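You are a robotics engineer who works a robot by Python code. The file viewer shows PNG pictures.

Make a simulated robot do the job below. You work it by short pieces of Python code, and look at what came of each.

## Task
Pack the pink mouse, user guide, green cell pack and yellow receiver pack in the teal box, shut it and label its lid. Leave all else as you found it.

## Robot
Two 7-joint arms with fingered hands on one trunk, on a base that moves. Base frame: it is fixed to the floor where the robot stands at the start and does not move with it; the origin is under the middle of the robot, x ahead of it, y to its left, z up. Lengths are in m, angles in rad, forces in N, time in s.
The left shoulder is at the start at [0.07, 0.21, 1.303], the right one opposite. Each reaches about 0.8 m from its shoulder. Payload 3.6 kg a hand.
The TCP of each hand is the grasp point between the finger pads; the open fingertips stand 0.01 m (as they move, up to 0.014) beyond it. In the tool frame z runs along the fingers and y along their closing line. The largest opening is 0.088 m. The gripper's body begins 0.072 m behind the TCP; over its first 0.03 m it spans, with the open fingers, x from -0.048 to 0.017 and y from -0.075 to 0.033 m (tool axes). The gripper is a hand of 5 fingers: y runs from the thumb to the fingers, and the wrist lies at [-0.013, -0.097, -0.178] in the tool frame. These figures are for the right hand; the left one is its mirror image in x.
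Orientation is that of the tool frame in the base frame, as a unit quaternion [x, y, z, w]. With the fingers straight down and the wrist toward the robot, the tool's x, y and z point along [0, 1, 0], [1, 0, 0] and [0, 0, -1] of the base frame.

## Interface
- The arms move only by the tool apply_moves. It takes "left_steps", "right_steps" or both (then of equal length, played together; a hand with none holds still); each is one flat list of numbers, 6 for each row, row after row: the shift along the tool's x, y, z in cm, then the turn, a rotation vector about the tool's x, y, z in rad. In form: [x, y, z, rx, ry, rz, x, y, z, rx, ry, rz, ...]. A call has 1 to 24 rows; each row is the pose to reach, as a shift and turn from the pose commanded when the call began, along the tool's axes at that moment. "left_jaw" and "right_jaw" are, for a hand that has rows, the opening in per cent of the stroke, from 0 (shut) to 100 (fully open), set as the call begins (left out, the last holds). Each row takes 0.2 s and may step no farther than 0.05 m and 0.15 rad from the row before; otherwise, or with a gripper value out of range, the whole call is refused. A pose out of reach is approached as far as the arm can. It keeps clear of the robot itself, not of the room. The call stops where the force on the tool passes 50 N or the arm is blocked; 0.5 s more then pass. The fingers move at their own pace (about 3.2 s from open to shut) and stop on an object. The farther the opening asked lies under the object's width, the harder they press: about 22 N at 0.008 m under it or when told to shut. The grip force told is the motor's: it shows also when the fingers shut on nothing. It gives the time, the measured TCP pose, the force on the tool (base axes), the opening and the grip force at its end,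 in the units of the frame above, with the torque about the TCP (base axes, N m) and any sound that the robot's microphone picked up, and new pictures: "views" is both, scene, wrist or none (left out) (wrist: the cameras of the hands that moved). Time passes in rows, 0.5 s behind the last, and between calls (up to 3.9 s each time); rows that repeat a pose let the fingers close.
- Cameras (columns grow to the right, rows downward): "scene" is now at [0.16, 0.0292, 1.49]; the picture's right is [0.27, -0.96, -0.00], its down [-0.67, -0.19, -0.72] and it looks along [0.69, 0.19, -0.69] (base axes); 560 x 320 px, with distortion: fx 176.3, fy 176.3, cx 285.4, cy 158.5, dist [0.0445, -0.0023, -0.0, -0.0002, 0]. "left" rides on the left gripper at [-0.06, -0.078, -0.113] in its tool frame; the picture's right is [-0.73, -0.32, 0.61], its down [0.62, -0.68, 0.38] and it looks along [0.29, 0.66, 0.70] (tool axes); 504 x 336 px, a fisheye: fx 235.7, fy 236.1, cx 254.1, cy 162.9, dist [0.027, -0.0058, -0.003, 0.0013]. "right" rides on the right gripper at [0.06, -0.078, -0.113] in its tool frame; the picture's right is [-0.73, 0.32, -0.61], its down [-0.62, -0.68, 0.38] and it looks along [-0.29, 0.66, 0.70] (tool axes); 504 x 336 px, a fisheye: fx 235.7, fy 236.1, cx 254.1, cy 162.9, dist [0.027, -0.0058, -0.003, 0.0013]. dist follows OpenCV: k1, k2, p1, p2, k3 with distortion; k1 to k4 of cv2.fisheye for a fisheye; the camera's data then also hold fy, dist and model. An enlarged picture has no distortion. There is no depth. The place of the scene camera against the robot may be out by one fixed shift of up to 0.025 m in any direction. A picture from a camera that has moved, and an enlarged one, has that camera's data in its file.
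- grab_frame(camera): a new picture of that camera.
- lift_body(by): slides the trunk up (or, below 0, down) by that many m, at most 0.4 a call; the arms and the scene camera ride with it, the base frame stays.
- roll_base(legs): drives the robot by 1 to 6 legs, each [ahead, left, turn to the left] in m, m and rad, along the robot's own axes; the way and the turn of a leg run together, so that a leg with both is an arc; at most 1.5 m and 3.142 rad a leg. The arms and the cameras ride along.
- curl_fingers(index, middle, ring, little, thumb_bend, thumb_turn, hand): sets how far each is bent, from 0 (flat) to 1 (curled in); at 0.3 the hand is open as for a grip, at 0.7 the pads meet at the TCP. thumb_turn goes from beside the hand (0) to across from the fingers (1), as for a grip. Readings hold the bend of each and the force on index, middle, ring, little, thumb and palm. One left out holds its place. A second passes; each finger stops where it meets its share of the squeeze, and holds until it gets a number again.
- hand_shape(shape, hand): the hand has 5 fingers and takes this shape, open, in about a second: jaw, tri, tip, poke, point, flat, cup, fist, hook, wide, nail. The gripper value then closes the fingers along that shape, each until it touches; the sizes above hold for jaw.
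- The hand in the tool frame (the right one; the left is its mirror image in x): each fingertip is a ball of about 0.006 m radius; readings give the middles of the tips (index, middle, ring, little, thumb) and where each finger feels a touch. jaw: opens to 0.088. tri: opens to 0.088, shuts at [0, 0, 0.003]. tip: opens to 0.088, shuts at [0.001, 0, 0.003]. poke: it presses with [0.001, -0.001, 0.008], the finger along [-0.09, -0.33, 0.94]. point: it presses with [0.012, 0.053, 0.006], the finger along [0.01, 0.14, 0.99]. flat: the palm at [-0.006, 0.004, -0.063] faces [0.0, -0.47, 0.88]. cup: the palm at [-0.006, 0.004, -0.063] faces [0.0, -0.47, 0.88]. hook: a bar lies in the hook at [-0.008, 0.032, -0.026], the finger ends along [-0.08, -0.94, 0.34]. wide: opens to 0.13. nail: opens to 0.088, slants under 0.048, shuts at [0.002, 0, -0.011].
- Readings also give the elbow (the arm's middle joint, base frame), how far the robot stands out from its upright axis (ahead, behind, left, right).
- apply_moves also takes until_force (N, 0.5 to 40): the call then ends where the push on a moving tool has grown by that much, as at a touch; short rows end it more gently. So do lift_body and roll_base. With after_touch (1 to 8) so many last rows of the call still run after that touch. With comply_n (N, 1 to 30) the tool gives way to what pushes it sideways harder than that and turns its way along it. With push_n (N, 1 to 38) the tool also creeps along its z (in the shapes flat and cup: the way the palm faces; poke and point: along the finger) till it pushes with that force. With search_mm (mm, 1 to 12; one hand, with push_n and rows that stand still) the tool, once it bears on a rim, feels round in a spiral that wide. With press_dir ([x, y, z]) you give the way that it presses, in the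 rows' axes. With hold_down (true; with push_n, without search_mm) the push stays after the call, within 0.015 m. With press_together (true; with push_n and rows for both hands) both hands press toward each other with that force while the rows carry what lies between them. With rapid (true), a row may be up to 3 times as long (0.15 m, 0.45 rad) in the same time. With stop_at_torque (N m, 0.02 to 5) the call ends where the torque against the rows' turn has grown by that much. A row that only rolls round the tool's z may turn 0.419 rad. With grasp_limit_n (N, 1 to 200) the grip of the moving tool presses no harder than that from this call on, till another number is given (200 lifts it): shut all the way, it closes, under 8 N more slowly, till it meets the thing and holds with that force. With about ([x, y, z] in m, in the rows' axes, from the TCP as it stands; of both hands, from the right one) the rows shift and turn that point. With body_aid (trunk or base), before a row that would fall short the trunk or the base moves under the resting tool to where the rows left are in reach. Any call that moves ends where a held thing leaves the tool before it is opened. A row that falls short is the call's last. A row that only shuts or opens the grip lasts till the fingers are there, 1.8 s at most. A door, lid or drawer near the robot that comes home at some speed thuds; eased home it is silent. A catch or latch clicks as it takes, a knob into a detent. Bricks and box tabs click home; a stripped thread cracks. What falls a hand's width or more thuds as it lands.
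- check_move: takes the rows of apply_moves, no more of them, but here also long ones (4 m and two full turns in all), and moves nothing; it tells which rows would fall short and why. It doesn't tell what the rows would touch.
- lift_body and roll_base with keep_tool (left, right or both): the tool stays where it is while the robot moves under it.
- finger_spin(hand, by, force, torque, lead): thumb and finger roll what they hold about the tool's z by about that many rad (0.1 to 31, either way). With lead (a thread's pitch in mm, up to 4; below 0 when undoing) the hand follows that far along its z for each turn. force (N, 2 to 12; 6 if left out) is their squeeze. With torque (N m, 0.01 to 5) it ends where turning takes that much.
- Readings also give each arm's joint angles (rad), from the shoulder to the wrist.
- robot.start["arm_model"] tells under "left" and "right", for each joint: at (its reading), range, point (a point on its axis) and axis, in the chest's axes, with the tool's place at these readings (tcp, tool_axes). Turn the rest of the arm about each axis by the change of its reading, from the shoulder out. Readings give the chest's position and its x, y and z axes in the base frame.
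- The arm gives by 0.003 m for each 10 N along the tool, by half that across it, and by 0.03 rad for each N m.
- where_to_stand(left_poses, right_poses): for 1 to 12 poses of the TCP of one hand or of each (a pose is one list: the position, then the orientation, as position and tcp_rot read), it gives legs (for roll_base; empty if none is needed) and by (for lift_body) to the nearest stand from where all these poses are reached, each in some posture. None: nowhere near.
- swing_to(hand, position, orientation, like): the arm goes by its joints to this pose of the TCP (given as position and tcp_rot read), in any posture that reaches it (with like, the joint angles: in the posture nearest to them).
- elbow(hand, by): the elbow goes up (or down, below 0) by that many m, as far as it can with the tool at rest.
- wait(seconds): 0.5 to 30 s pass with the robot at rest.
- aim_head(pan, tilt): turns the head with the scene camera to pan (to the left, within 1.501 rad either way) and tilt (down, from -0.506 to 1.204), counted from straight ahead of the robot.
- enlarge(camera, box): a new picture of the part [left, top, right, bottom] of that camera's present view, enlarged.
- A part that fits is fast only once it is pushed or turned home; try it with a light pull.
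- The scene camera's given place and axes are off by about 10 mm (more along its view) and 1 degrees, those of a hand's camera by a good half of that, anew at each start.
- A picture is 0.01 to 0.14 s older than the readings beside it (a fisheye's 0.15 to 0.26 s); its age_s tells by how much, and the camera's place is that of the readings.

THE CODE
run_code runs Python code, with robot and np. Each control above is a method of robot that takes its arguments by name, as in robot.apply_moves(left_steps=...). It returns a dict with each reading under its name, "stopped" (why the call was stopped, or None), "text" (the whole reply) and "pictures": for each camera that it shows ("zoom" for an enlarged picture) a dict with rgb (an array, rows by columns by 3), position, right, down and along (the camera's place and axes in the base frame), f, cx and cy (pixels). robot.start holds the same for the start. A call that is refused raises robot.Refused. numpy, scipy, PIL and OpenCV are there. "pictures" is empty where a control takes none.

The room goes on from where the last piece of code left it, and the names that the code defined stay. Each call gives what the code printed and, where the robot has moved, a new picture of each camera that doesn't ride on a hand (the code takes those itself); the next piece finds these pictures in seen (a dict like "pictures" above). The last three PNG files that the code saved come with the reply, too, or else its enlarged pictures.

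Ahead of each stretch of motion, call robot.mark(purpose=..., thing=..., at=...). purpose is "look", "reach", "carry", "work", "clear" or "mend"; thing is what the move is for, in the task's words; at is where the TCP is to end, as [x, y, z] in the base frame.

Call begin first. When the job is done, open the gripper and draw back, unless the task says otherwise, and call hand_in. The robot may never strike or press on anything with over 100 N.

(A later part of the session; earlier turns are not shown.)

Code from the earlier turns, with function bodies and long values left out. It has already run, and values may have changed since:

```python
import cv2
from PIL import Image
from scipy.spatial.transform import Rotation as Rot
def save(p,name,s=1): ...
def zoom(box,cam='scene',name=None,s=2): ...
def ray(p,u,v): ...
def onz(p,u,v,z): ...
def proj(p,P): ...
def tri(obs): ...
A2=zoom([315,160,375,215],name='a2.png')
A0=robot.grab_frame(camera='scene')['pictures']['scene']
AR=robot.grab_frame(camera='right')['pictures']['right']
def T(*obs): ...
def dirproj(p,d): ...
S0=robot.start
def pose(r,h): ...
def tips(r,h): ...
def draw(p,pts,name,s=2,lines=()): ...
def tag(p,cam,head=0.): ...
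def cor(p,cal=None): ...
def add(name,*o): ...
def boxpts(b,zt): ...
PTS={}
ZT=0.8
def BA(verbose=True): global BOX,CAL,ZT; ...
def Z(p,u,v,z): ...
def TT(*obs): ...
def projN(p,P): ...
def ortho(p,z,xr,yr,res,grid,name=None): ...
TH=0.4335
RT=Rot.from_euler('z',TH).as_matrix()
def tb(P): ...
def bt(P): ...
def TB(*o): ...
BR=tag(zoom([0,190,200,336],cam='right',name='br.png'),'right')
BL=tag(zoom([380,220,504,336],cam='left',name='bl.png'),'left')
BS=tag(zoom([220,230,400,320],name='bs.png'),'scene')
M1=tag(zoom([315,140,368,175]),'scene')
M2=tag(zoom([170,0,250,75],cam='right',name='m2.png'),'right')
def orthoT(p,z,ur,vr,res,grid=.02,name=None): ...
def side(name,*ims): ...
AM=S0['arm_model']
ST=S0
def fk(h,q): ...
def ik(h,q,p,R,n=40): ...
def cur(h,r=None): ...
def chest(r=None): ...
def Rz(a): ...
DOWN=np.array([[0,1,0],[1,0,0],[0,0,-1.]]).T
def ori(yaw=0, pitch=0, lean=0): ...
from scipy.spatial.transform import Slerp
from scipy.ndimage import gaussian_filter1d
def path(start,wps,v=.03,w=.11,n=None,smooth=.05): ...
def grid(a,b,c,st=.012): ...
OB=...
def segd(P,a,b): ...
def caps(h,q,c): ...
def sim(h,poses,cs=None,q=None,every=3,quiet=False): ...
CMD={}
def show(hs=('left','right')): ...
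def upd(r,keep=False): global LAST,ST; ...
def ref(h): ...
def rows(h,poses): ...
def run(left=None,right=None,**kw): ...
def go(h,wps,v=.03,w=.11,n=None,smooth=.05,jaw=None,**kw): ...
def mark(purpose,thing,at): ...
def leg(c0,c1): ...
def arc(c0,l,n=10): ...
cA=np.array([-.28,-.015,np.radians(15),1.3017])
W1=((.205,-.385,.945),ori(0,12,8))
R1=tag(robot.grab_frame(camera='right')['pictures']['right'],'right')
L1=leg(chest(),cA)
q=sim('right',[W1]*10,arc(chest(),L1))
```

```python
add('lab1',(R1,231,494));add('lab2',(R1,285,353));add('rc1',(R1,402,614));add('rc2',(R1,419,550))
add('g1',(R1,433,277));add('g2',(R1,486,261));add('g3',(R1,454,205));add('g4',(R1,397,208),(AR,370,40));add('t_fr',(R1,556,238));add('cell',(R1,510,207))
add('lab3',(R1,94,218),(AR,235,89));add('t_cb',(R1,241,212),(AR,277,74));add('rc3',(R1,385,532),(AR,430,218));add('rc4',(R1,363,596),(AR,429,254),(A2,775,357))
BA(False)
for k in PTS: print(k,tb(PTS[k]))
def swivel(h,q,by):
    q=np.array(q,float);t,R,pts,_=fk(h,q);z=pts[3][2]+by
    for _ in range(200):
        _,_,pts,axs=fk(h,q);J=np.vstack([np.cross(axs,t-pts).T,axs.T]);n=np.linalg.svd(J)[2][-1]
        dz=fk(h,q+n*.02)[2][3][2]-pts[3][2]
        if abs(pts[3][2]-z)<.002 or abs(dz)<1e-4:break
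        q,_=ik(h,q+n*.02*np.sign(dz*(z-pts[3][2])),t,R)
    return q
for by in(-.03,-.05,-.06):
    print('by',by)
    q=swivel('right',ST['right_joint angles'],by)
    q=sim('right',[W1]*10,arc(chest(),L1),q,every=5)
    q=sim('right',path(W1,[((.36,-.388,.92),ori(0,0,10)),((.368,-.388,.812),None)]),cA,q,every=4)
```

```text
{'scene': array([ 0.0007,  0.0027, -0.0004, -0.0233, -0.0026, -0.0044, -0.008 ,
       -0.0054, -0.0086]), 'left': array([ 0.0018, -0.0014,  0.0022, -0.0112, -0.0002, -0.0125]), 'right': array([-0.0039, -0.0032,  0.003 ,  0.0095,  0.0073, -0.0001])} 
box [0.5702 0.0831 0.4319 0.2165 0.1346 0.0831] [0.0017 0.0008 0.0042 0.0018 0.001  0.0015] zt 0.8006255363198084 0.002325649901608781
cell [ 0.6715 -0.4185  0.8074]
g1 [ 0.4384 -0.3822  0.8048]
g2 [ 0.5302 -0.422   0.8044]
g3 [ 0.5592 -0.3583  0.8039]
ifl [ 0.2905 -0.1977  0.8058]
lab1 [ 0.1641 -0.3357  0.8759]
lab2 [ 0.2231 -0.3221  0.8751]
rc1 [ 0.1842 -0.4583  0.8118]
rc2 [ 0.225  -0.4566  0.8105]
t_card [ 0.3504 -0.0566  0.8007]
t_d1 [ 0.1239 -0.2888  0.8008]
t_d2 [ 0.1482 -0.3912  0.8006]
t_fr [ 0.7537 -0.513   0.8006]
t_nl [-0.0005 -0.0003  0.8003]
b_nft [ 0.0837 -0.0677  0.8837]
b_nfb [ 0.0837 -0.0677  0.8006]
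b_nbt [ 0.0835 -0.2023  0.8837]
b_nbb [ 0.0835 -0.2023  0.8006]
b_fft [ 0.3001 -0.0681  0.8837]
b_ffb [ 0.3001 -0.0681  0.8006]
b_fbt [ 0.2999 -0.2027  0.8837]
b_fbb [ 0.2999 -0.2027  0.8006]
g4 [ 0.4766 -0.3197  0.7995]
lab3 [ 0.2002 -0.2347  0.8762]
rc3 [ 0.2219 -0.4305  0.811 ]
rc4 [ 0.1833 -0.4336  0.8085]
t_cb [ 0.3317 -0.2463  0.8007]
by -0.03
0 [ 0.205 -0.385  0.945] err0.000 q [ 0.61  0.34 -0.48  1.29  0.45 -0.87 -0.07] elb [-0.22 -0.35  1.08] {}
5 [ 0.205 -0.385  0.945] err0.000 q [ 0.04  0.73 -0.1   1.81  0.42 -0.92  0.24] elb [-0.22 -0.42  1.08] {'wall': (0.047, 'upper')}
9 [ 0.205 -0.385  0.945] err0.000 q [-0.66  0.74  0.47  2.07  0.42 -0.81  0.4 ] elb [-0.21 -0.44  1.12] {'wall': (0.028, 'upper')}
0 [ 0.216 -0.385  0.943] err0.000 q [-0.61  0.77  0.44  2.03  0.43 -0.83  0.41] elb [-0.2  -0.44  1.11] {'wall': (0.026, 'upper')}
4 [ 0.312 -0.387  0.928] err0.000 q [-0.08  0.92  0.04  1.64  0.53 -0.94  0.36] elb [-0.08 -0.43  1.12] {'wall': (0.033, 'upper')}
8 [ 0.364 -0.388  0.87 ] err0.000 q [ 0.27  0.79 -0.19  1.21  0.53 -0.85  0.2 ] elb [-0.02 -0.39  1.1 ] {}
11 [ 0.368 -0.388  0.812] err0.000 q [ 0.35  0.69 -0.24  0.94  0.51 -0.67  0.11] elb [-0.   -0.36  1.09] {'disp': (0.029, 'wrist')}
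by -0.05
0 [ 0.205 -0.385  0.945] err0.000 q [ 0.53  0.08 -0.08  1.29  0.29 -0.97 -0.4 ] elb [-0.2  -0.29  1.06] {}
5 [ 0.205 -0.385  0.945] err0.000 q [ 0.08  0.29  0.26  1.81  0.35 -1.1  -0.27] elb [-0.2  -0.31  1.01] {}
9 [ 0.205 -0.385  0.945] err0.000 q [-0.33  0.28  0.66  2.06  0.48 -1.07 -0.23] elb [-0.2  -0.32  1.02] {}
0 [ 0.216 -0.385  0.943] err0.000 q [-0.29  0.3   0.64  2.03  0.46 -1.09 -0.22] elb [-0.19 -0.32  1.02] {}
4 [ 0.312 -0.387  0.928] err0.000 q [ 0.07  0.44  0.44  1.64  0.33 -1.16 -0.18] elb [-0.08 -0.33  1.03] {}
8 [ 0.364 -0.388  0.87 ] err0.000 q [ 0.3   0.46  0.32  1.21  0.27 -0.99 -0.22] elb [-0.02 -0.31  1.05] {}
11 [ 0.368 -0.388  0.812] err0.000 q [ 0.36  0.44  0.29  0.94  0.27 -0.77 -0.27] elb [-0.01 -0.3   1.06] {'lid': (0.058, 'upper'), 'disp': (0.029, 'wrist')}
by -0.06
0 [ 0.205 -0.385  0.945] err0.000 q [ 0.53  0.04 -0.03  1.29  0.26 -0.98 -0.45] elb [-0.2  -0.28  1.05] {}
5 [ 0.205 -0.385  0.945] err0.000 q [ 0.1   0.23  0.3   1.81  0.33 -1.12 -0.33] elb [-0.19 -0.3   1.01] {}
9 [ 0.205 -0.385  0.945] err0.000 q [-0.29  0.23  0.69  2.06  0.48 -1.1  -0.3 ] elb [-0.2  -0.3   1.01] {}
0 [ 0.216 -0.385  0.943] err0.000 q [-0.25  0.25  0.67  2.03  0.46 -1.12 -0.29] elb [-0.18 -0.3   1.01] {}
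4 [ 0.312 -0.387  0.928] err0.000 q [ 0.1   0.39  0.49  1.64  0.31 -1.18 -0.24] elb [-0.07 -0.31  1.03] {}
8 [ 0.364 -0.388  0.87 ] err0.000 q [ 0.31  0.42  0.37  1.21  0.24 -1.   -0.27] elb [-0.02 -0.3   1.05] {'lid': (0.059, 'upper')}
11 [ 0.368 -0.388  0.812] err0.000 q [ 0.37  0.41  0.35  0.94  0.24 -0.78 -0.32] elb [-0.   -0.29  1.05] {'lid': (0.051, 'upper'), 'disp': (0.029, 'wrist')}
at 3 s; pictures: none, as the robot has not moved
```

```python
mark('reach','pink mouse',(.367,-.388,.813))
upd(robot.elbow(hand='right',by=-.046));show(['right'])
L1=leg(chest(),cA)
q=sim('right',[W1]*10,arc(chest(),L1),every=9)
if caps('right',q,cA)[1][3][1]>-.41:
    upd(robot.roll_base(legs=[L1],keep_tool='right'));show();print(ST['head pan, tilt'],ST['robot x, y, heading'])
```

```text
t 4.8 stopped None chest [-0.3571  0.0271 -0.4336  1.3027] []
right [ 0.2057 -0.3828  0.9447] y [0.978 0.031 0.208] z [ 0.21  -0.138 -0.968] F [-0.2 -0.5 -0.1] w 0.0875 gf 0.0 [0.0, 0.0, 0.0, 0.1, 0.0, 0.0] 
   elb [-0.2149 -0.3056  1.0752] q [0.639, 0.134, -0.311, 1.173, 0.37, -0.892, -0.286]
0 [ 0.205 -0.385  0.945] err0.000 q [ 0.56  0.21 -0.26  1.29  0.37 -0.93 -0.25] elb [-0.21 -0.32  1.06] {}
9 [ 0.205 -0.385  0.945] err0.000 q [-0.47  0.47  0.56  2.07  0.48 -0.95  0.03] elb [-0.22 -0.37  1.06] {}
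t 11.3 stopped None chest [-0.2815 -0.0137  0.2847  1.303 ] []
left [0.13   0.2964 0.9339] y [ 0.96   0.28  -0.003] z [-0.003  0.    -1.   ] F [-0.4  0.5  0.5] w 0.0876 gf 0.0 [0.0, 0.1, 0.1, 0.0, 0.0, 0.0] 
   elb [-0.2401  0.3157  1.0206] q [0.119, 0.339, -0.305, 2.014, 0.126, -1.41, 0.415]
right [ 0.2132 -0.3704  0.9455] y [0.977 0.05  0.208] z [ 0.212 -0.126 -0.969] F [ 1.1 -0.6  0. ] w 0.0875 gf 0.1 [0.1, 0.0, 0.0, 0.0, 0.0, 0.0] 
   elb [-0.2096 -0.3643  1.0538] q [-0.459, 0.45, 0.578, 2.072, 0.49, -0.965, -0.005]
[0.271, 0.766] [0.0871, -0.0051, 0.72]
at 11 s; pictures: scene
```

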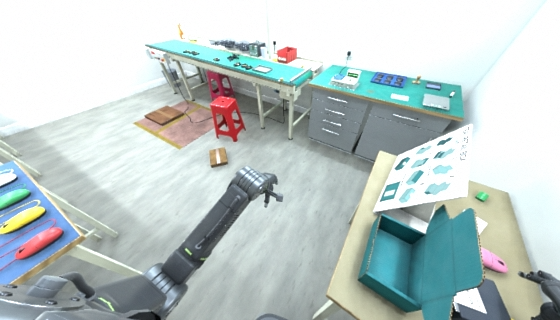

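```python
def hd(): return chest()[2]+TH
def snap(cam,name=None):
    p=tag(robot.grab_frame(camera=cam)['pictures'][cam],cam,hd())
    if name:save(p,name,2)
    return p
def zat(P,half,cam='scene',name=None):
    f=snap(cam);u,v=proj(cor(f),bt(P));H,W=f['rgb'].shape[:2]
    return tag(zoom([float(max(0,u-half)),float(max(0,v-half)),float(min(W,u+half)),float(min(H,v+half))],cam,name),cam,hd())
B0=snap('scene')
CD=zat((.5,-.1,.86),28,name='cd.png')
mark('look','pink mouse',(.367,-.388,.813))
upd(robot.aim_head(pan=-.75,tilt=.95),keep=True)
mark('reach','pink mouse',(.367,-.388,.813))
go('right',[((.33,-.386,.935),ori(0,3,10)),((.366,-.388,.885),ori(0,0,10))])
R2=snap('right','r.png')
B1=zat((.3,-.25,.85),60,name='s.png')
```

```text
{"right joints allow a turn about the tool's z of": [1.745, -1.047]}
t 15.7 stopped None chest [-0.2803 -0.014   0.2847  1.3028] []
right [ 0.3671 -0.3906  0.8859] y [1.    0.001 0.003] z [ 0.003 -0.178 -0.984] F [-0.6  0.2 -1.3] w 0.0875 gf 0.0 [0.0, 0.0, 0.0, 0.1, 0.0, 0.0] 
   elb [-0.0283 -0.3465  1.0678] q [0.23, 0.62, 0.176, 1.264, 0.398, -0.984, -0.054]
at 16 s; pictures: scene, cd.png, r.png, s.png
```

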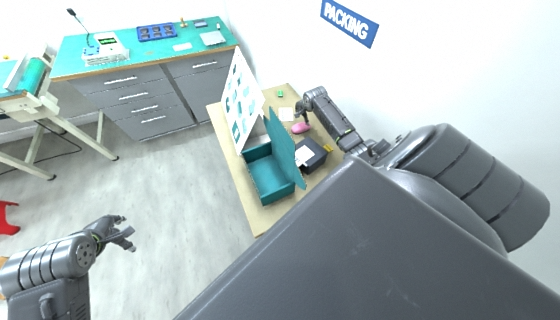

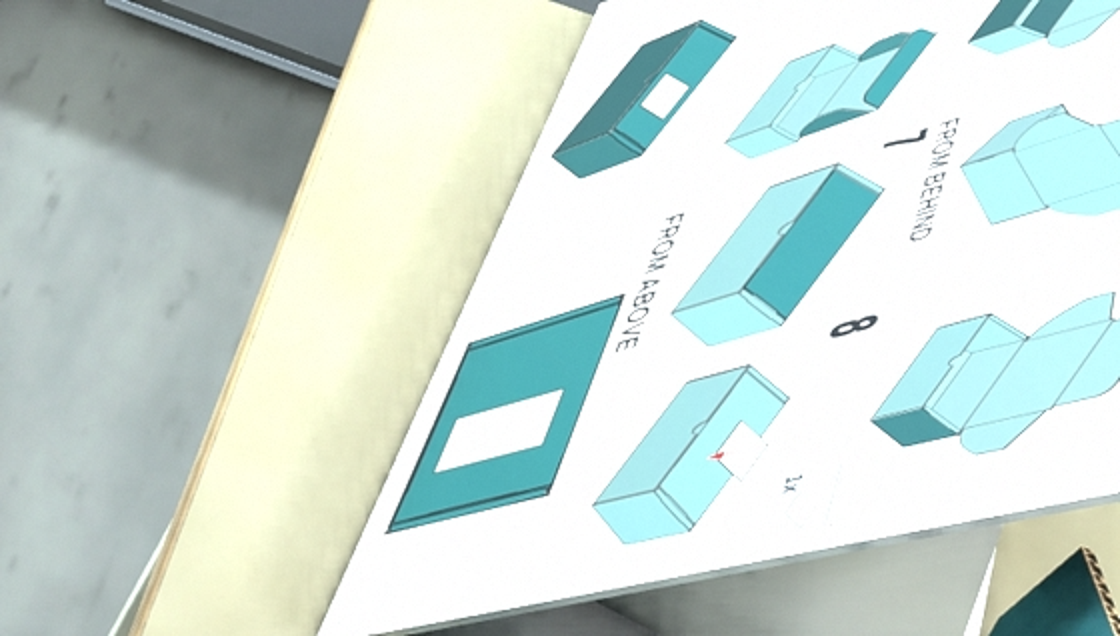

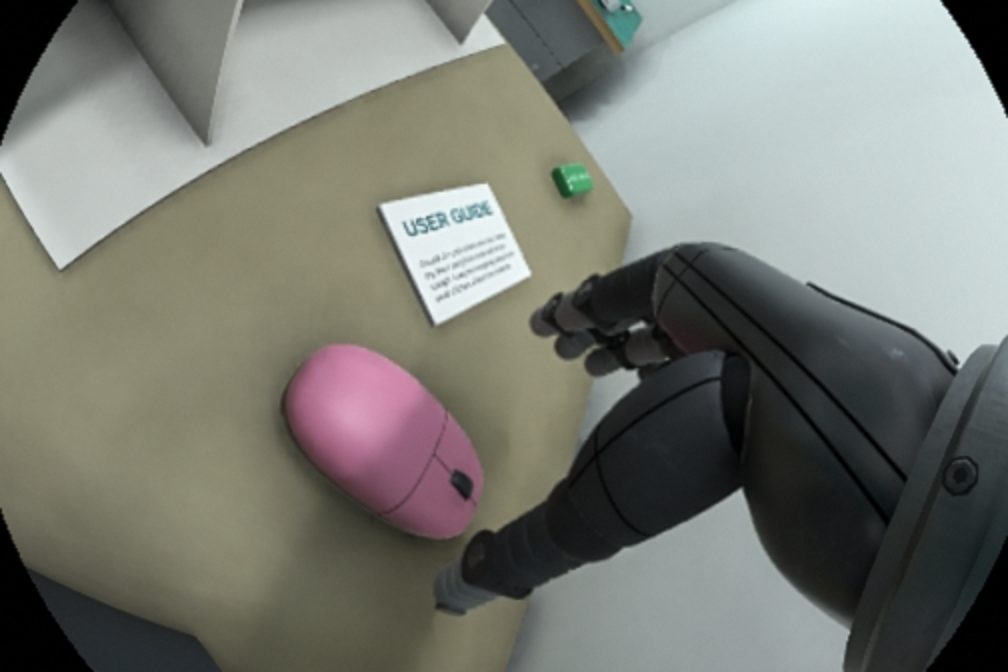

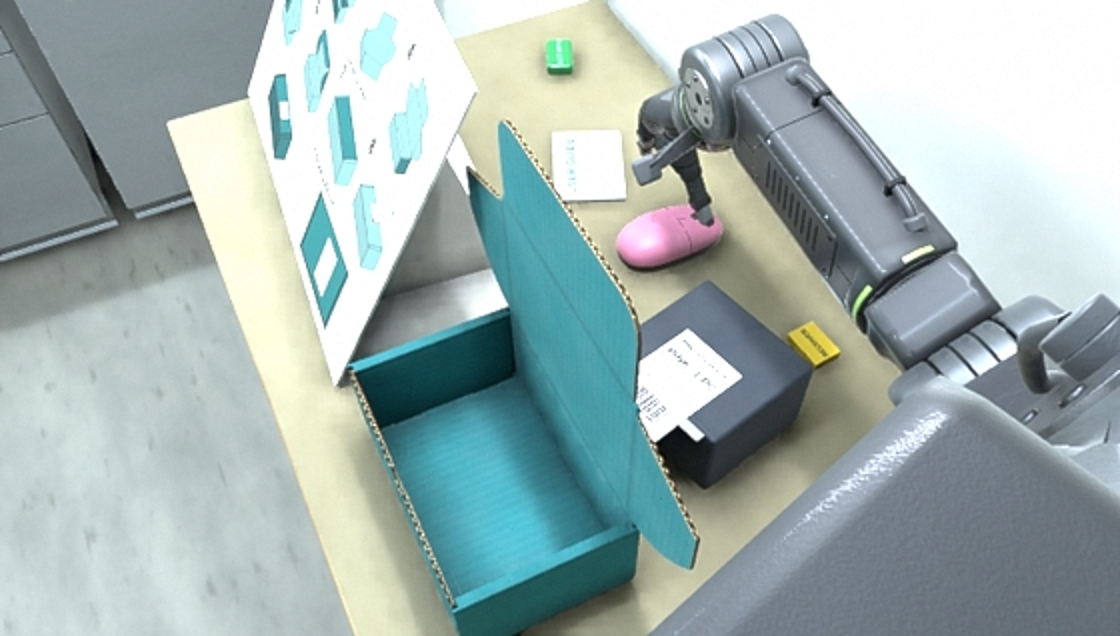

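```python
for n,u,v in [('g1',436,324),('g2',532,274),('g3',488,183),('g4',381,205),('t_cb',60,271),('t_fr',632,216)]:
    print(n,tb(Z(R2,u,v,PTS[n][2] if n!='g4' else .8045)),tb(PTS[n]))
for n,u,v in [('g1',627,198),('g2',620,130),('g3',552,131),('t_fr',603,0),('lab1',743,376),('lab2',688,328),('b_nft',455,610),('b_nbt',638,528),('b_fft',348,367),('t_d1',704,488),('t_card',337,386)]:
    print(n,tb(Z(B1,u,v,PTS[n][2])),tb(PTS[n]))
RZ2=zat((.368,-.39,.815),70,'right')
side('mouse.png',orthoT(RZ2,ZT+.014,(.28,.46),(-.48,-.30),.0003),orthoT(B1,ZT+.014,(.28,.46),(-.48,-.30),.0003))
```

```text
g1 [ 0.442  -0.3803  0.8048] [ 0.4384 -0.3822  0.8048]
g2 [ 0.5337 -0.4203  0.8044] [ 0.5302 -0.422   0.8044]
g3 [ 0.5611 -0.3571  0.8039] [ 0.5592 -0.3583  0.8039]
g4 [ 0.4701 -0.318   0.8045] [ 0.4766 -0.3197  0.7995]
t_cb [ 0.3328 -0.2449  0.8007] [ 0.3317 -0.2463  0.8007]
t_fr [ 0.7544 -0.5091  0.8006] [ 0.7537 -0.513   0.8006]
g1 [ 0.4405 -0.3888  0.8048] [ 0.4384 -0.3822  0.8048]
g2 [ 0.5331 -0.4292  0.8044] [ 0.5302 -0.422   0.8044]
g3 [ 0.5637 -0.365   0.8039] [ 0.5592 -0.3583  0.8039]
t_fr [ 0.7516 -0.5202  0.8006] [ 0.7537 -0.513   0.8006]
lab1 [ 0.1667 -0.3422  0.8759] [ 0.1641 -0.3357  0.8759]
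lab2 [ 0.2265 -0.3281  0.8751] [ 0.2231 -0.3221  0.8751]
b_nft [ 0.0863 -0.0745  0.8837] [ 0.0837 -0.0677  0.8837]
b_nbt [ 0.0856 -0.2076  0.8837] [ 0.0835 -0.2023  0.8837]
b_fft [ 0.3023 -0.074   0.8837] [ 0.3001 -0.0681  0.8837]
t_d1 [ 0.1279 -0.2941  0.8008] [ 0.1239 -0.2888  0.8008]
t_card [ 0.3529 -0.0627  0.8007] [ 0.3504 -0.0566  0.8007]
at 16 s; pictures: mouse.png
```

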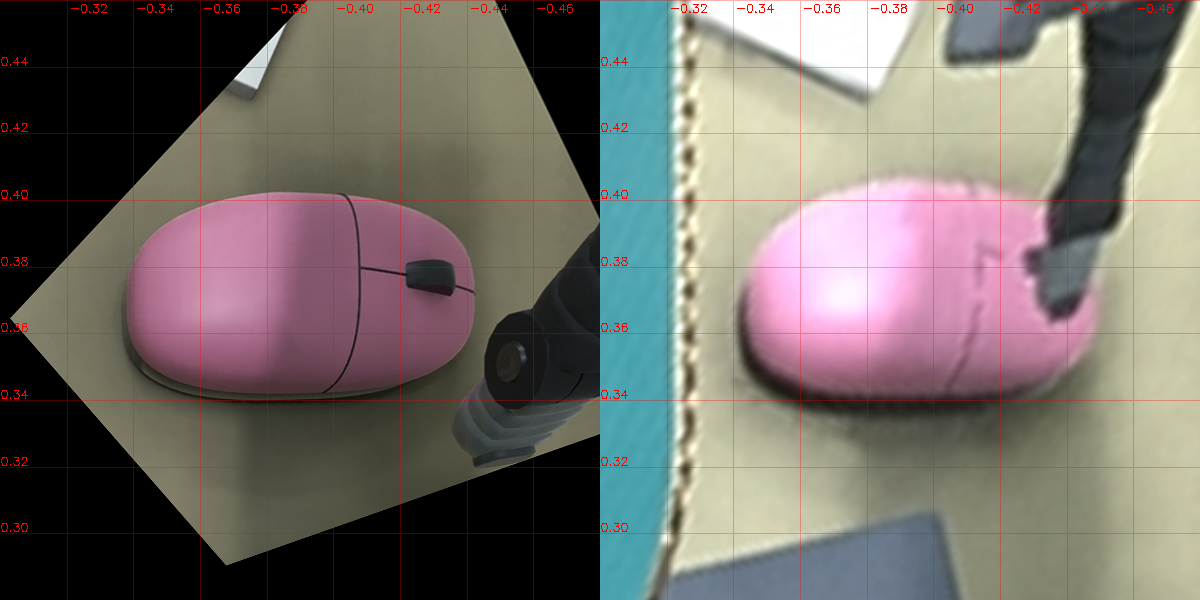

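```python
G=(.3705,-.384,.8165)
mark('reach','pink mouse',G)
go('right',[(G,ori(1.5,0,10))],v=.018)
def hold(h,n=1,jaw=None,**kw):
    if jaw is not None:kw[h+'_jaw']=jaw
    return run(**{h:[ref(h)]*n},**kw)
hold('right',2,jaw=45,grasp_limit_n=12)
print(tb(tips(ST,'right')))
snap('right','r.png');
```

```text
{"right joints allow a turn about the tool's z of": [1.396, -0.698]}
t 17.3 stopped None chest [-0.2802 -0.0139  0.2847  1.3028] []
right [ 0.3705 -0.3851  0.8146] y [ 1.     0.024 -0.003] z [ 0.001 -0.176 -0.984] F [-0.5 -0.6 -1. ] w 0.0875 gf 0.0 [0.0, 0.0, 0.0, 0.0, 0.0, 0.0] 
   elb [-0.0105 -0.3238  1.0651] q [0.307, 0.56, 0.112, 0.976, 0.41, -0.754, -0.15]
{'left_mean force': [-0.12, 0.1, -0.07], 'right_mean force': [-0.03, 0.01, -0.25], "right joints allow a turn about the tool's z of": [1.396, -0.698]}
t 19.3 stopped None chest [-0.2802 -0.0139  0.2847  1.3028] []
right [ 0.3706 -0.3851  0.8146] y [ 1.     0.024 -0.003] z [ 0.001 -0.176 -0.984] F [-1.  -0.8  0.3] w 0.0372 gf 0.1 [0.1, 0.0, 0.0, 0.1, 0.1, 0.0] 
   elb [-0.0105 -0.3238  1.0651] q [0.307, 0.56, 0.113, 0.976, 0.41, -0.754, -0.15]
[[ 0.3958 -0.3807  0.8103]
 [ 0.3956 -0.3947  0.8134]
 [ 0.3977 -0.4076  0.8192]
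 [ 0.3996 -0.4185  0.8302]
 [ 0.3442 -0.3864  0.8112]]
at 19 s; pictures: scene, r.png
```

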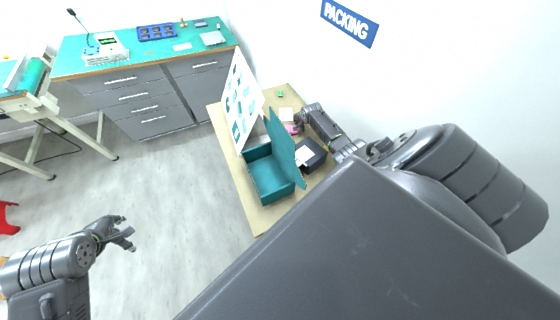

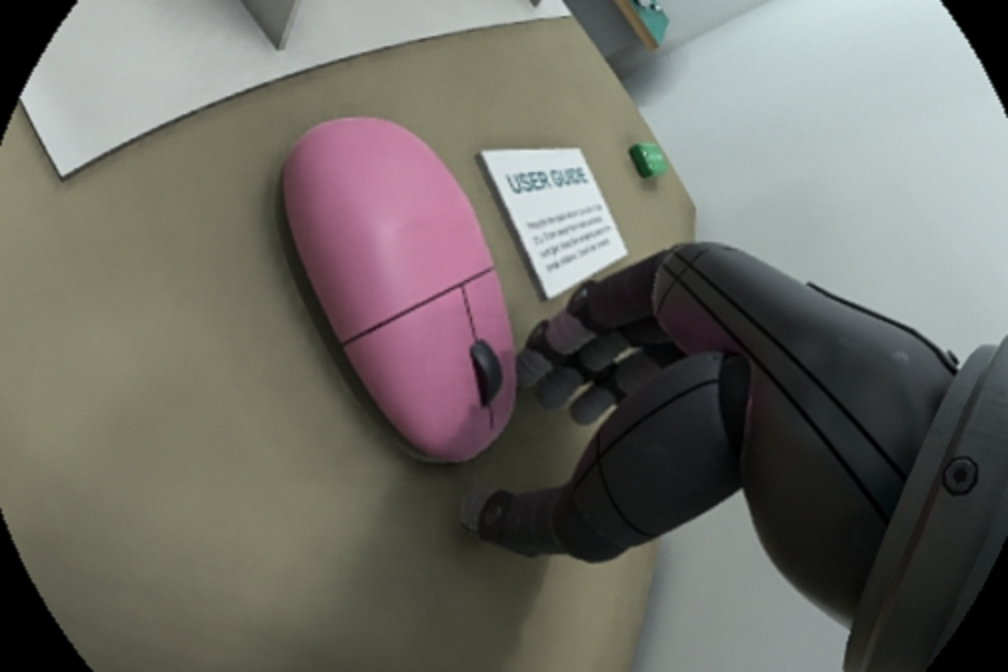

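```python
print(LAST['text'])
RZ3=zat((.368,-.33,.815),100,'right','z.png')
B2=zat((.37,-.34,.82),26,name='s.png')
side('mouse.png',orthoT(RZ3,ZT+.014,(.28,.46),(-.43,-.25),.0003),orthoT(B2,ZT+.014,(.28,.46),(-.43,-.25),.0003))
```

```text
time: 19.3
left_position: [0.3331, 0.4485, 0.9339]
left_tcp_rot: [0.414, 0.91, -0.001, -0.001]
left_contact_force: [-0.1, 0.3, 0.1]
left_mean force: [-0.12, 0.1, -0.07]
left_ft_torque: [-0.04, 0.0, 0.02]
left_grip_width: 0.0876
left_gripper_force: 0.0
left_shape: jaw
left_bend: [0.3, 0.3, 0.3, 0.3, 0.3, 0.97]
left_finger forces: [0.0, 0.0, 0.1, 0.0, 0.0, 0.1]
left_fingertips: [[-0.0046, 0.0491, 0.0021], [0.0085, 0.0504, 0.003], [0.0228, 0.0508, -0.0002], [0.0356, 0.0483, -0.0165], [-0.0002, -0.0507, 0.0005]]
left_joint angles: [0.117, 0.34, -0.304, 2.019, 0.126, -1.41, 0.415]
left_elbow: [-0.0146, 0.3128, 1.0143]
right_position: [0.8374, -0.0686, 0.8146]
right_tcp_rot: [0.526, 0.846, -0.048, 0.074]
right_contact_force: [-0.6, -1.2, 0.3]
right_mean force: [-0.03, 0.01, -0.25]
right_ft_torque: [0.04, 0.0, 0.04]
right_grip_width: 0.0372
right_gripper_force: 0.1
right_shape: jaw
right_bend: [0.52, 0.52, 0.52, 0.52, 0.53, 1.0]
right_finger forces: [0.1, 0.0, 0.0, 0.1, 0.1, 0.0]
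right_fingertips: [[0.0045, 0.0253, 0.0035], [-0.0099, 0.0247, 0.0029], [-0.0236, 0.0265, -0.0006], [-0.0363, 0.0281, -0.0095], [0.0, -0.0264, 0.0035]]
right_joint angles: [0.307, 0.56, 0.113, 0.976, 0.41, -0.754, -0.15]
right_elbow: [0.4658, -0.1731, 1.0651]
right joints allow a turn about the tool's z of: [1.396, -0.698]
trunk travel left (down, up): [-0.839, 0.101]
robot x, y, heading: [0.087, -0.0051, 0.718]
stands out: [0.576, 0.267, 0.37, 0.589]
chest position: [0.0908, -0.0051, 1.3028]
chest axes: [[0.753, 0.658, -0.0021], [-0.658, 0.753, 0.0008], [0.0021, 0.0007, 1.0]]
head pan, tilt: [-0.749, 0.951]
at 19 s; pictures: z.png, s.png, mouse.png
```

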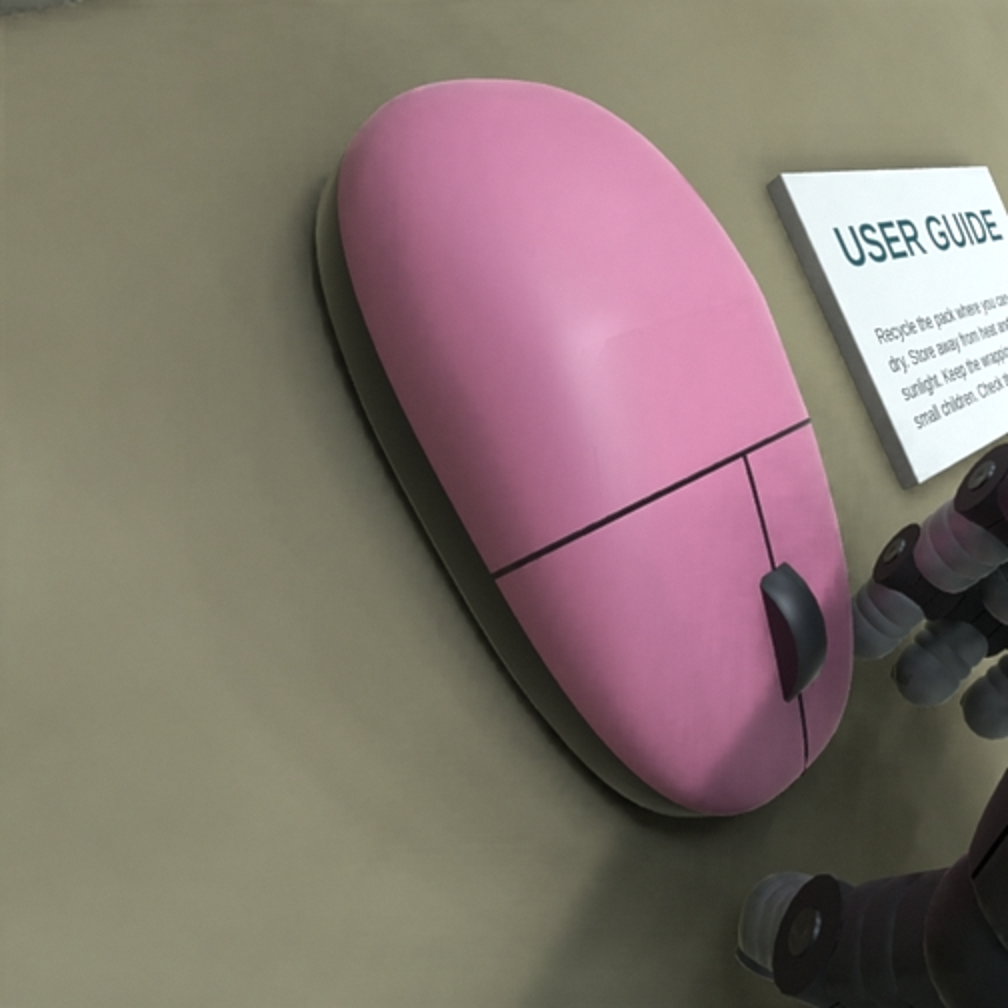

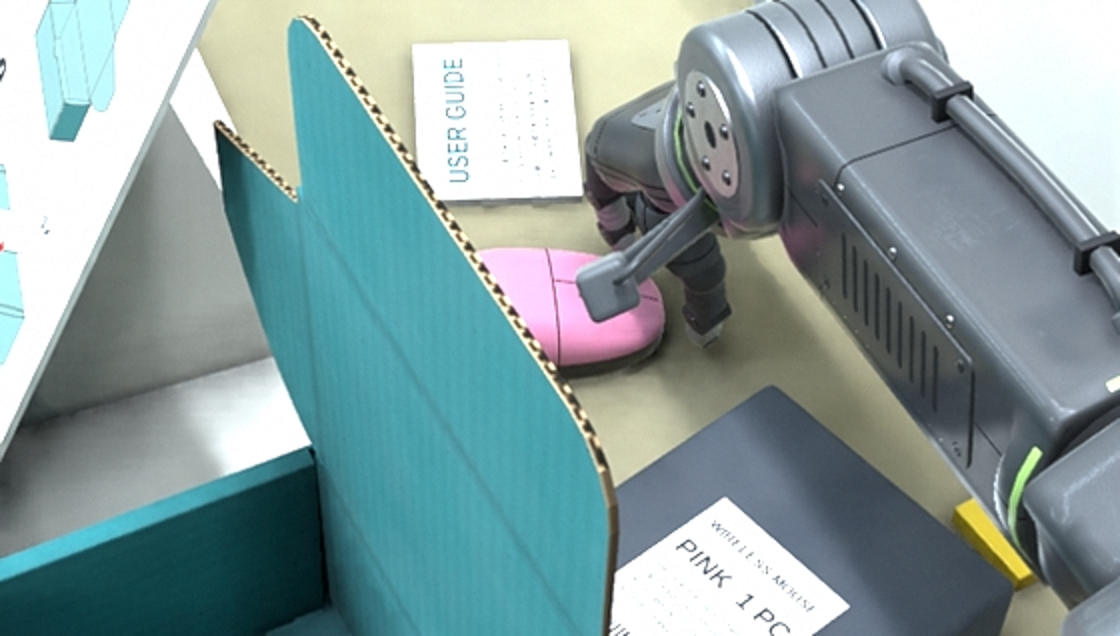

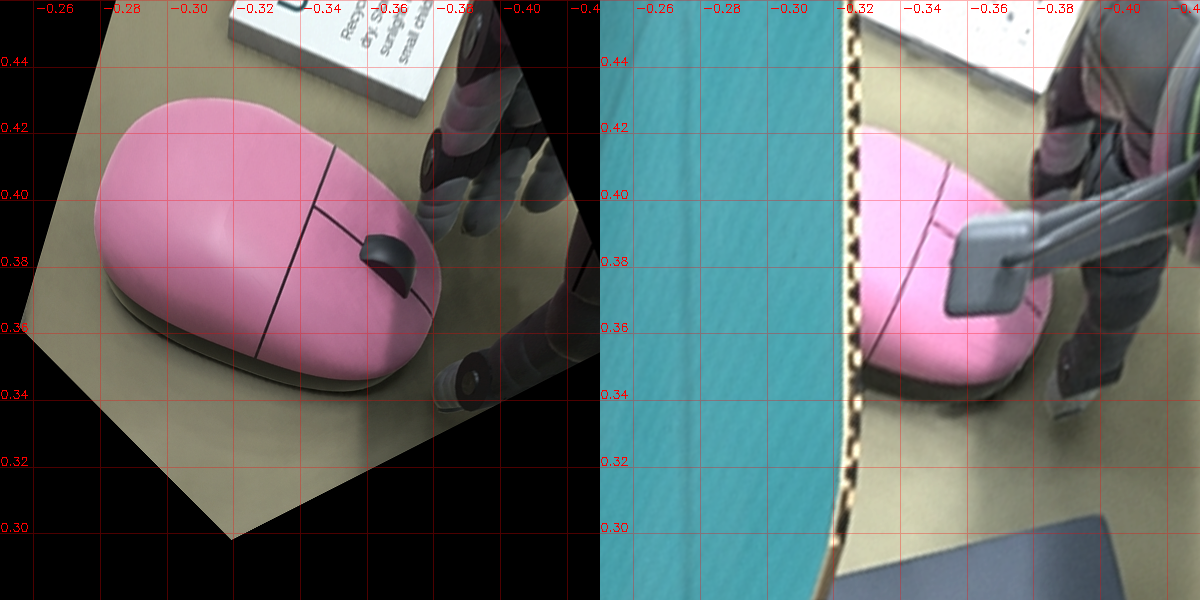

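```python
G=(.3845,-.3265,.8155)
mark('mend','pink mouse',G)
upd(robot.hand_shape(shape='tri',hand='right'),keep=True)
print(ST['right_fingertips'],ST['right_bend'],ST['right_grip_width'])
P=path(ref('right'),[((.368,-.372,.819),ori(-10,0,6)),(G,ori(-18,0,3))],v=.018,w=.08)
sim('right',P,every=2)
snap('right','r.png');
```

```text
[[0.0076, 0.0479, 0.0035], [-0.0086, 0.049, 0.003], [-0.0223, -0.0056, -0.0417], [-0.0308, -0.0077, -0.0471], [0.0003, -0.0499, 0.001]] [0.32, 0.31, 0.92, 0.93, 0.36, 0.98] 0.0806
0 [ 0.37  -0.382  0.817] err0.000 q [ 0.31  0.55  0.12  0.98  0.38 -0.76 -0.11] elb [-0.01 -0.32  1.06] {'disp': (0.033, 'wrist')}
2 [ 0.369 -0.376  0.818] err0.000 q [ 0.31  0.51  0.16  1.01  0.28 -0.8   0.04] elb [-0.01 -0.31  1.06] {'disp': (0.032, 'wrist')}
4 [ 0.373 -0.358  0.818] err0.000 q [ 0.33  0.46  0.18  1.02  0.16 -0.84  0.18] elb [-0.01 -0.3   1.05] {'lid': (0.05, 'cam'), 'disp': (0.036, 'wrist')}
6 [ 0.382 -0.333  0.816] err0.000 q [ 0.38  0.4   0.18  1.    0.05 -0.85  0.31] elb [ 0.   -0.28  1.05] {'lid': (0.023, 'cam'), 'disp': (0.046, 'wrist'), 'box': (0.05, 'cam')}
7 [ 0.384 -0.327  0.816] err0.000 q [ 0.39  0.38  0.18  0.99  0.02 -0.86  0.34] elb [ 0.01 -0.27  1.05] {'lid': (0.016, 'cam'), 'disp': (0.049, 'wrist'), 'box': (0.048, 'cam')}
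at 20 s; pictures: scene, r.png
```

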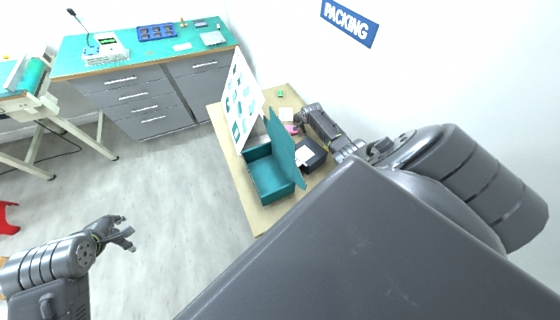

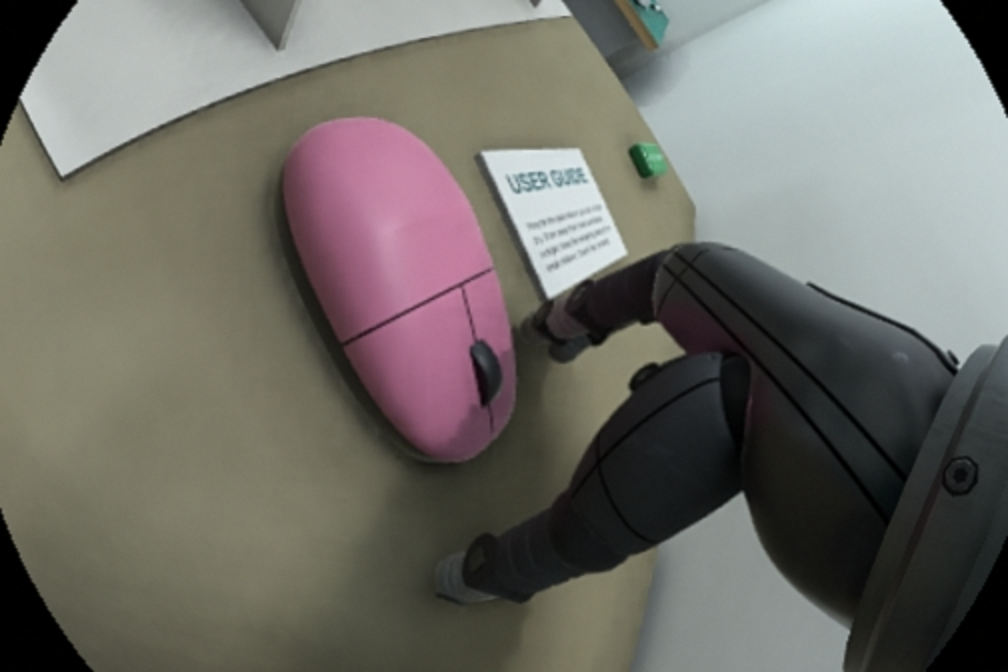

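```python
run(right=P)
RZ3=zat((.384,-.33,.815),110,'right','z.png')
print(tb(tips(ST,'right')))
side('mouse.png',orthoT(RZ3,ZT+.011,(.28,.46),(-.43,-.25),.0003))
```

```text
{"right joints allow a turn about the tool's z of": [1.047, -1.047]}
t 24.4 stopped None chest [-0.2806 -0.0126  0.2847  1.3027] []
right [ 0.3852 -0.327   0.8168] y [ 0.951 -0.311  0.002] z [-0.014 -0.052 -0.999] F [-0.  -0.1  1.4] w 0.0805 gf 0.1 [0.0, 0.0, 0.1, 0.0, 0.0, 0.0] 
   elb [ 0.006  -0.2763  1.0505] q [0.382, 0.386, 0.182, 1.007, 0.026, -0.864, 0.337]
[[ 0.4337 -0.3354  0.8142]
 [ 0.4299 -0.3502  0.8139]
 [ 0.3735 -0.3428  0.8642]
 [ 0.3703 -0.3518  0.8705]
 [ 0.3363 -0.3114  0.8166]]
at 25 s; pictures: scene, z.png, mouse.png
```

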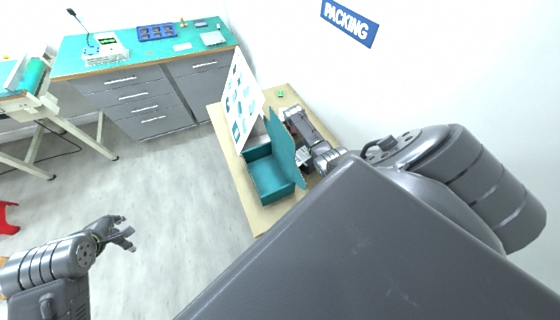

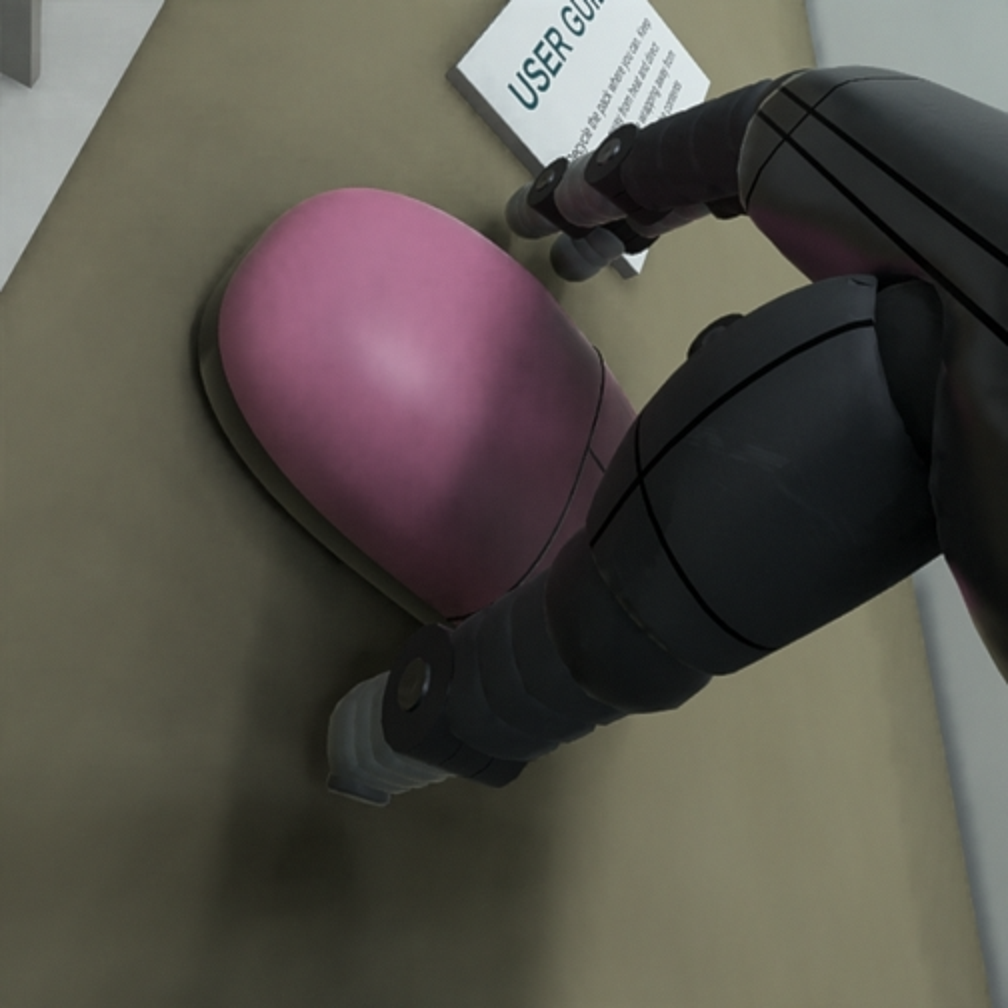

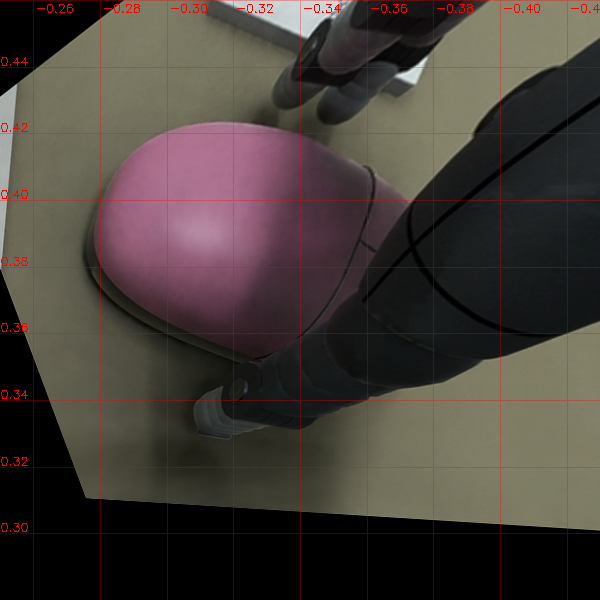

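```python
G=(np.array((.3845,-.326,.8115)),ori(-19.5,0,2))
mark('reach','pink mouse',G[0])
run(right=[G,G,G],right_jaw=45,grasp_limit_n=6)
print(tb(tips(ST,'right')))
snap('right','r.png');
```

```text
{'left_mean force': [0.06, 0.07, 0.24], 'right_mean force': [-0.02, 0.0, 0.03], 'right_touch': [[0.0082, 0.0305, 0.0009], [-0.0067, 0.031, 0.0027], None, None, [-0.0005, -0.0257, 0.0026]], "right joints allow a turn about the tool's z of": [1.047, -0.873]}
t 25.8 stopped None chest [-0.2807 -0.0127  0.2847  1.3027] []
right [ 0.3838 -0.326   0.8117] y [ 0.943 -0.334  0.001] z [-0.01  -0.033 -0.999] F [-0.   0.7 -0.3] w 0.0515 gf 6.9 [3.9, 1.7, 0.0, 0.1, 5.7, 0.0] 
   elb [ 0.0042 -0.2706  1.0505] q [0.384, 0.377, 0.192, 0.991, 0.017, -0.85, 0.361]
[[ 0.418  -0.3303  0.8092]
 [ 0.4144 -0.3446  0.8079]
 [ 0.3715 -0.3414  0.8603]
 [ 0.3679 -0.3493  0.8667]
 [ 0.3563 -0.3163  0.8083]]
at 26 s; pictures: scene, r.png
```

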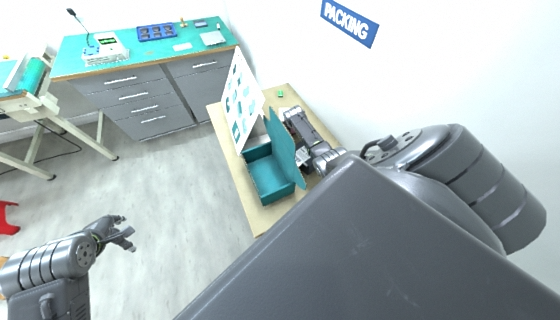

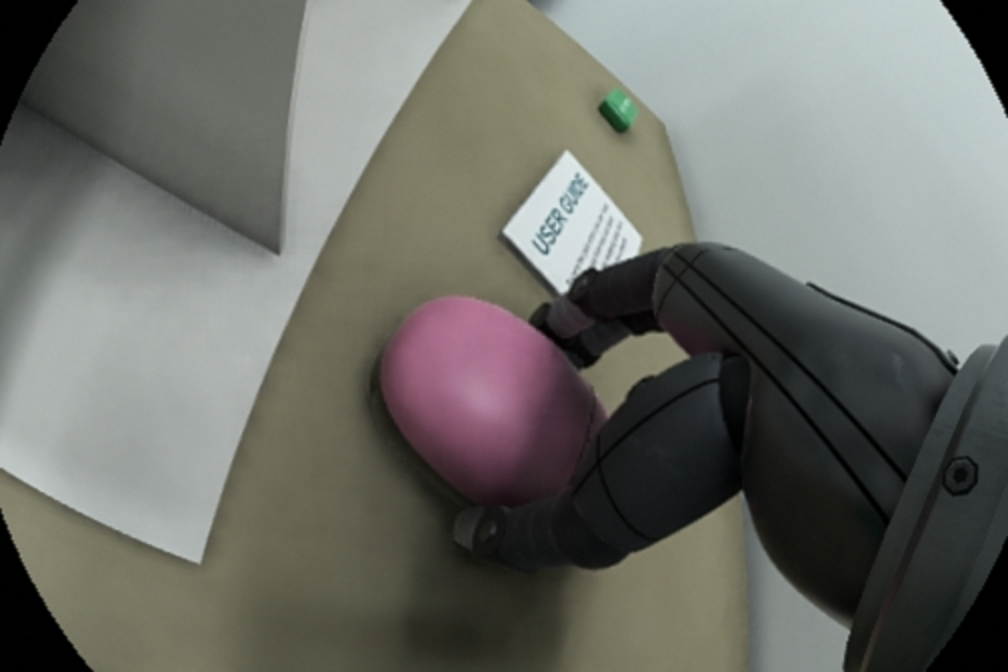

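```python
Hh=((.30,-.35,1.135),ori(0,32,0))
P=path(ref('right'),[((.383,-.345,.87),ori(-15,0,0)),((.36,-.36,.97),ori(-5,10,0)),Hh],v=.035)
q=sim('right',P,every=3)
c0=chest();c2=np.array([-.36,.235,c0[2],c0[3]])
H2=(np.array(Hh[0])+np.r_[c2[:2]-c0[:2],0],Hh[1]);print(H2[0])
q=sim('right',path(H2,[((.146,-.128,.93),ori(-5,0,5)),((.144,-.136,.817),None)]),c2,q)
```

```text
0 [ 0.384 -0.33   0.824] err0.000 q [ 0.38  0.39  0.2   1.02  0.06 -0.88  0.32] elb [ 0.   -0.28  1.05] {'lid': (0.022, 'cam'), 'disp': (0.052, 'wrist'), 'box': (0.059, 'cam')}
3 [ 0.375 -0.35   0.905] err0.000 q [ 0.25  0.49  0.27  1.36  0.29 -1.05  0.17] elb [-0.02 -0.31  1.05] {'lid': (0.053, 'cam')}
6 [ 0.353 -0.359  0.989] err0.000 q [ 0.09  0.57  0.38  1.68  0.45 -1.1   0.09] elb [-0.06 -0.35  1.05] {}
9 [ 0.323 -0.354  1.07 ] err0.000 q [-0.04  0.57  0.54  1.98  0.53 -1.11  0.09] elb [-0.09 -0.36  1.05] {}
12 [ 0.3   -0.35   1.135] err0.000 q [-0.09  0.57  0.66  2.16  0.6  -1.12  0.09] elb [-0.11 -0.37  1.05] {}
[ 0.2207 -0.1023  1.135 ]
0 [ 0.217 -0.104  1.124] err0.000 q [-0.11  0.56  0.66  2.16  0.59 -1.13  0.09] elb [-0.19 -0.12  1.05] {}
3 [ 0.191 -0.113  1.053] err0.000 q [-0.2   0.53  0.63  2.12  0.54 -1.19  0.09] elb [-0.21 -0.12  1.05] {'lid': (0.052, 'wrist')}
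6 [ 0.164 -0.122  0.98 ] err0.000 q [-0.25  0.5   0.57  2.03  0.48 -1.23  0.09] elb [-0.23 -0.11  1.04] {'lid': (0.031, 'wrist')}
9 [ 0.146 -0.13   0.905] err0.000 q [-0.27  0.47  0.5   1.88  0.41 -1.17  0.07] elb [-0.24 -0.1   1.04] {'lid': (0.026, 'wrist')}
12 [ 0.144 -0.135  0.829] err0.000 q [-0.26  0.41  0.44  1.66  0.38 -0.94  0.01] elb [-0.24 -0.09  1.03] {'lid': (0.021, 'wrist'), 'box': (0.01, 'wrist')}
13 [ 0.144 -0.136  0.817] err0.000 q [-0.25  0.4   0.43  1.62  0.38 -0.9   0.  ] elb [-0.24 -0.09  1.03] {'lid': (0.02, 'wrist'), 'box': (-0.001, 'wrist')}
at 26 s; pictures: none, as the robot has not moved
```

```python
mark('carry','pink mouse',(.145,-.136,.817))
run(right=P)
if not ST['stopped'] and ST['right_finger forces'][4]>3:
    upd(robot.roll_base(legs=[leg(chest(),c2)]));show()
    if not ST['stopped']:
        go('right',[((.16,-.118,1.0),ori(-4,6,5)),((.146,-.13,.925),ori(-5,0,5))],v=.035)
R3=snap('right','r.png')
B3=zat((.19,-.14,.9),55,name='s.png')
```

```text
{'right_touch': [[0.0068, 0.0305, 0.0027], [-0.0071, 0.0303, 0.0018], None, None, [0.0002, -0.0252, 0.0023]], "right joints allow a turn about the tool's z of": [4.538, -1.92]}
t 29.0 stopped None chest [-0.2808 -0.0131  0.2847  1.3036] []
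right [ 0.3009 -0.3493  1.1356] y [ 0.85  -0.001  0.527] z [ 0.527 -0.004 -0.85 ] F [-0.6  0.2 -0.3] w 0.0511 gf 5.5 [3.7, 1.9, 0.0, 0.1, 6.0, 0.0] 
   elb [-0.1014 -0.3679  1.0502] q [-0.077, 0.56, 0.658, 2.166, 0.593, -1.134, 0.08]
{'right_touch': [[0.0063, 0.0298, 0.002], [-0.0061, 0.0309, 0.0019], None, None, [0.0, -0.0244, 0.0019]]}
t 31.3 stopped None chest [-0.359   0.2321  0.2829  1.3017] []
left [0.0527 0.5405 0.9345] y [ 0.96   0.28  -0.004] z [-0.004 -0.001 -1.   ] F [-0.6 -0.9 -0.6] w 0.0876 gf 0.0 [0.1, 0.0, 0.0, 0.1, 0.0, 0.1] 
   elb [-0.3196  0.5596  1.0147] q [0.117, 0.34, -0.304, 2.018, 0.126, -1.412, 0.415]
right [ 0.2228 -0.104   1.1366] y [ 0.85  -0.001  0.527] z [ 0.527 -0.004 -0.85 ] F [ 0.1  0.6 -0.9] w 0.0511 gf 6.0 [3.7, 1.8, 0.0, 0.0, 6.1, 0.0] 
   elb [-0.1802 -0.1223  1.0531] q [-0.077, 0.56, 0.656, 2.166, 0.592, -1.134, 0.082]
{'right_touch': [[0.0064, 0.03, 0.0021], [-0.0068, 0.0304, 0.002], None, None, [-0.0003, -0.0251, 0.0022]], "right joints allow a turn about the tool's z of": [0.524, -1.745]}
t 33.6 stopped None chest [-0.3598  0.2307  0.2828  1.3035] []
right [ 0.1474 -0.1292  0.9247] y [ 0.996 -0.086  0.001] z [-0.006 -0.082 -0.997] F [ 0.4 -0.6 -1.5] w 0.0511 gf 6.7 [3.9, 2.1, 0.1, 0.0, 5.9, 0.0] 
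   elb [-0.2419 -0.1545  1.0709] q [-0.368, 0.637, 0.436, 1.948, 0.482, -1.155, 0.274]
at 34 s; pictures: scene, r.png, s.png
```

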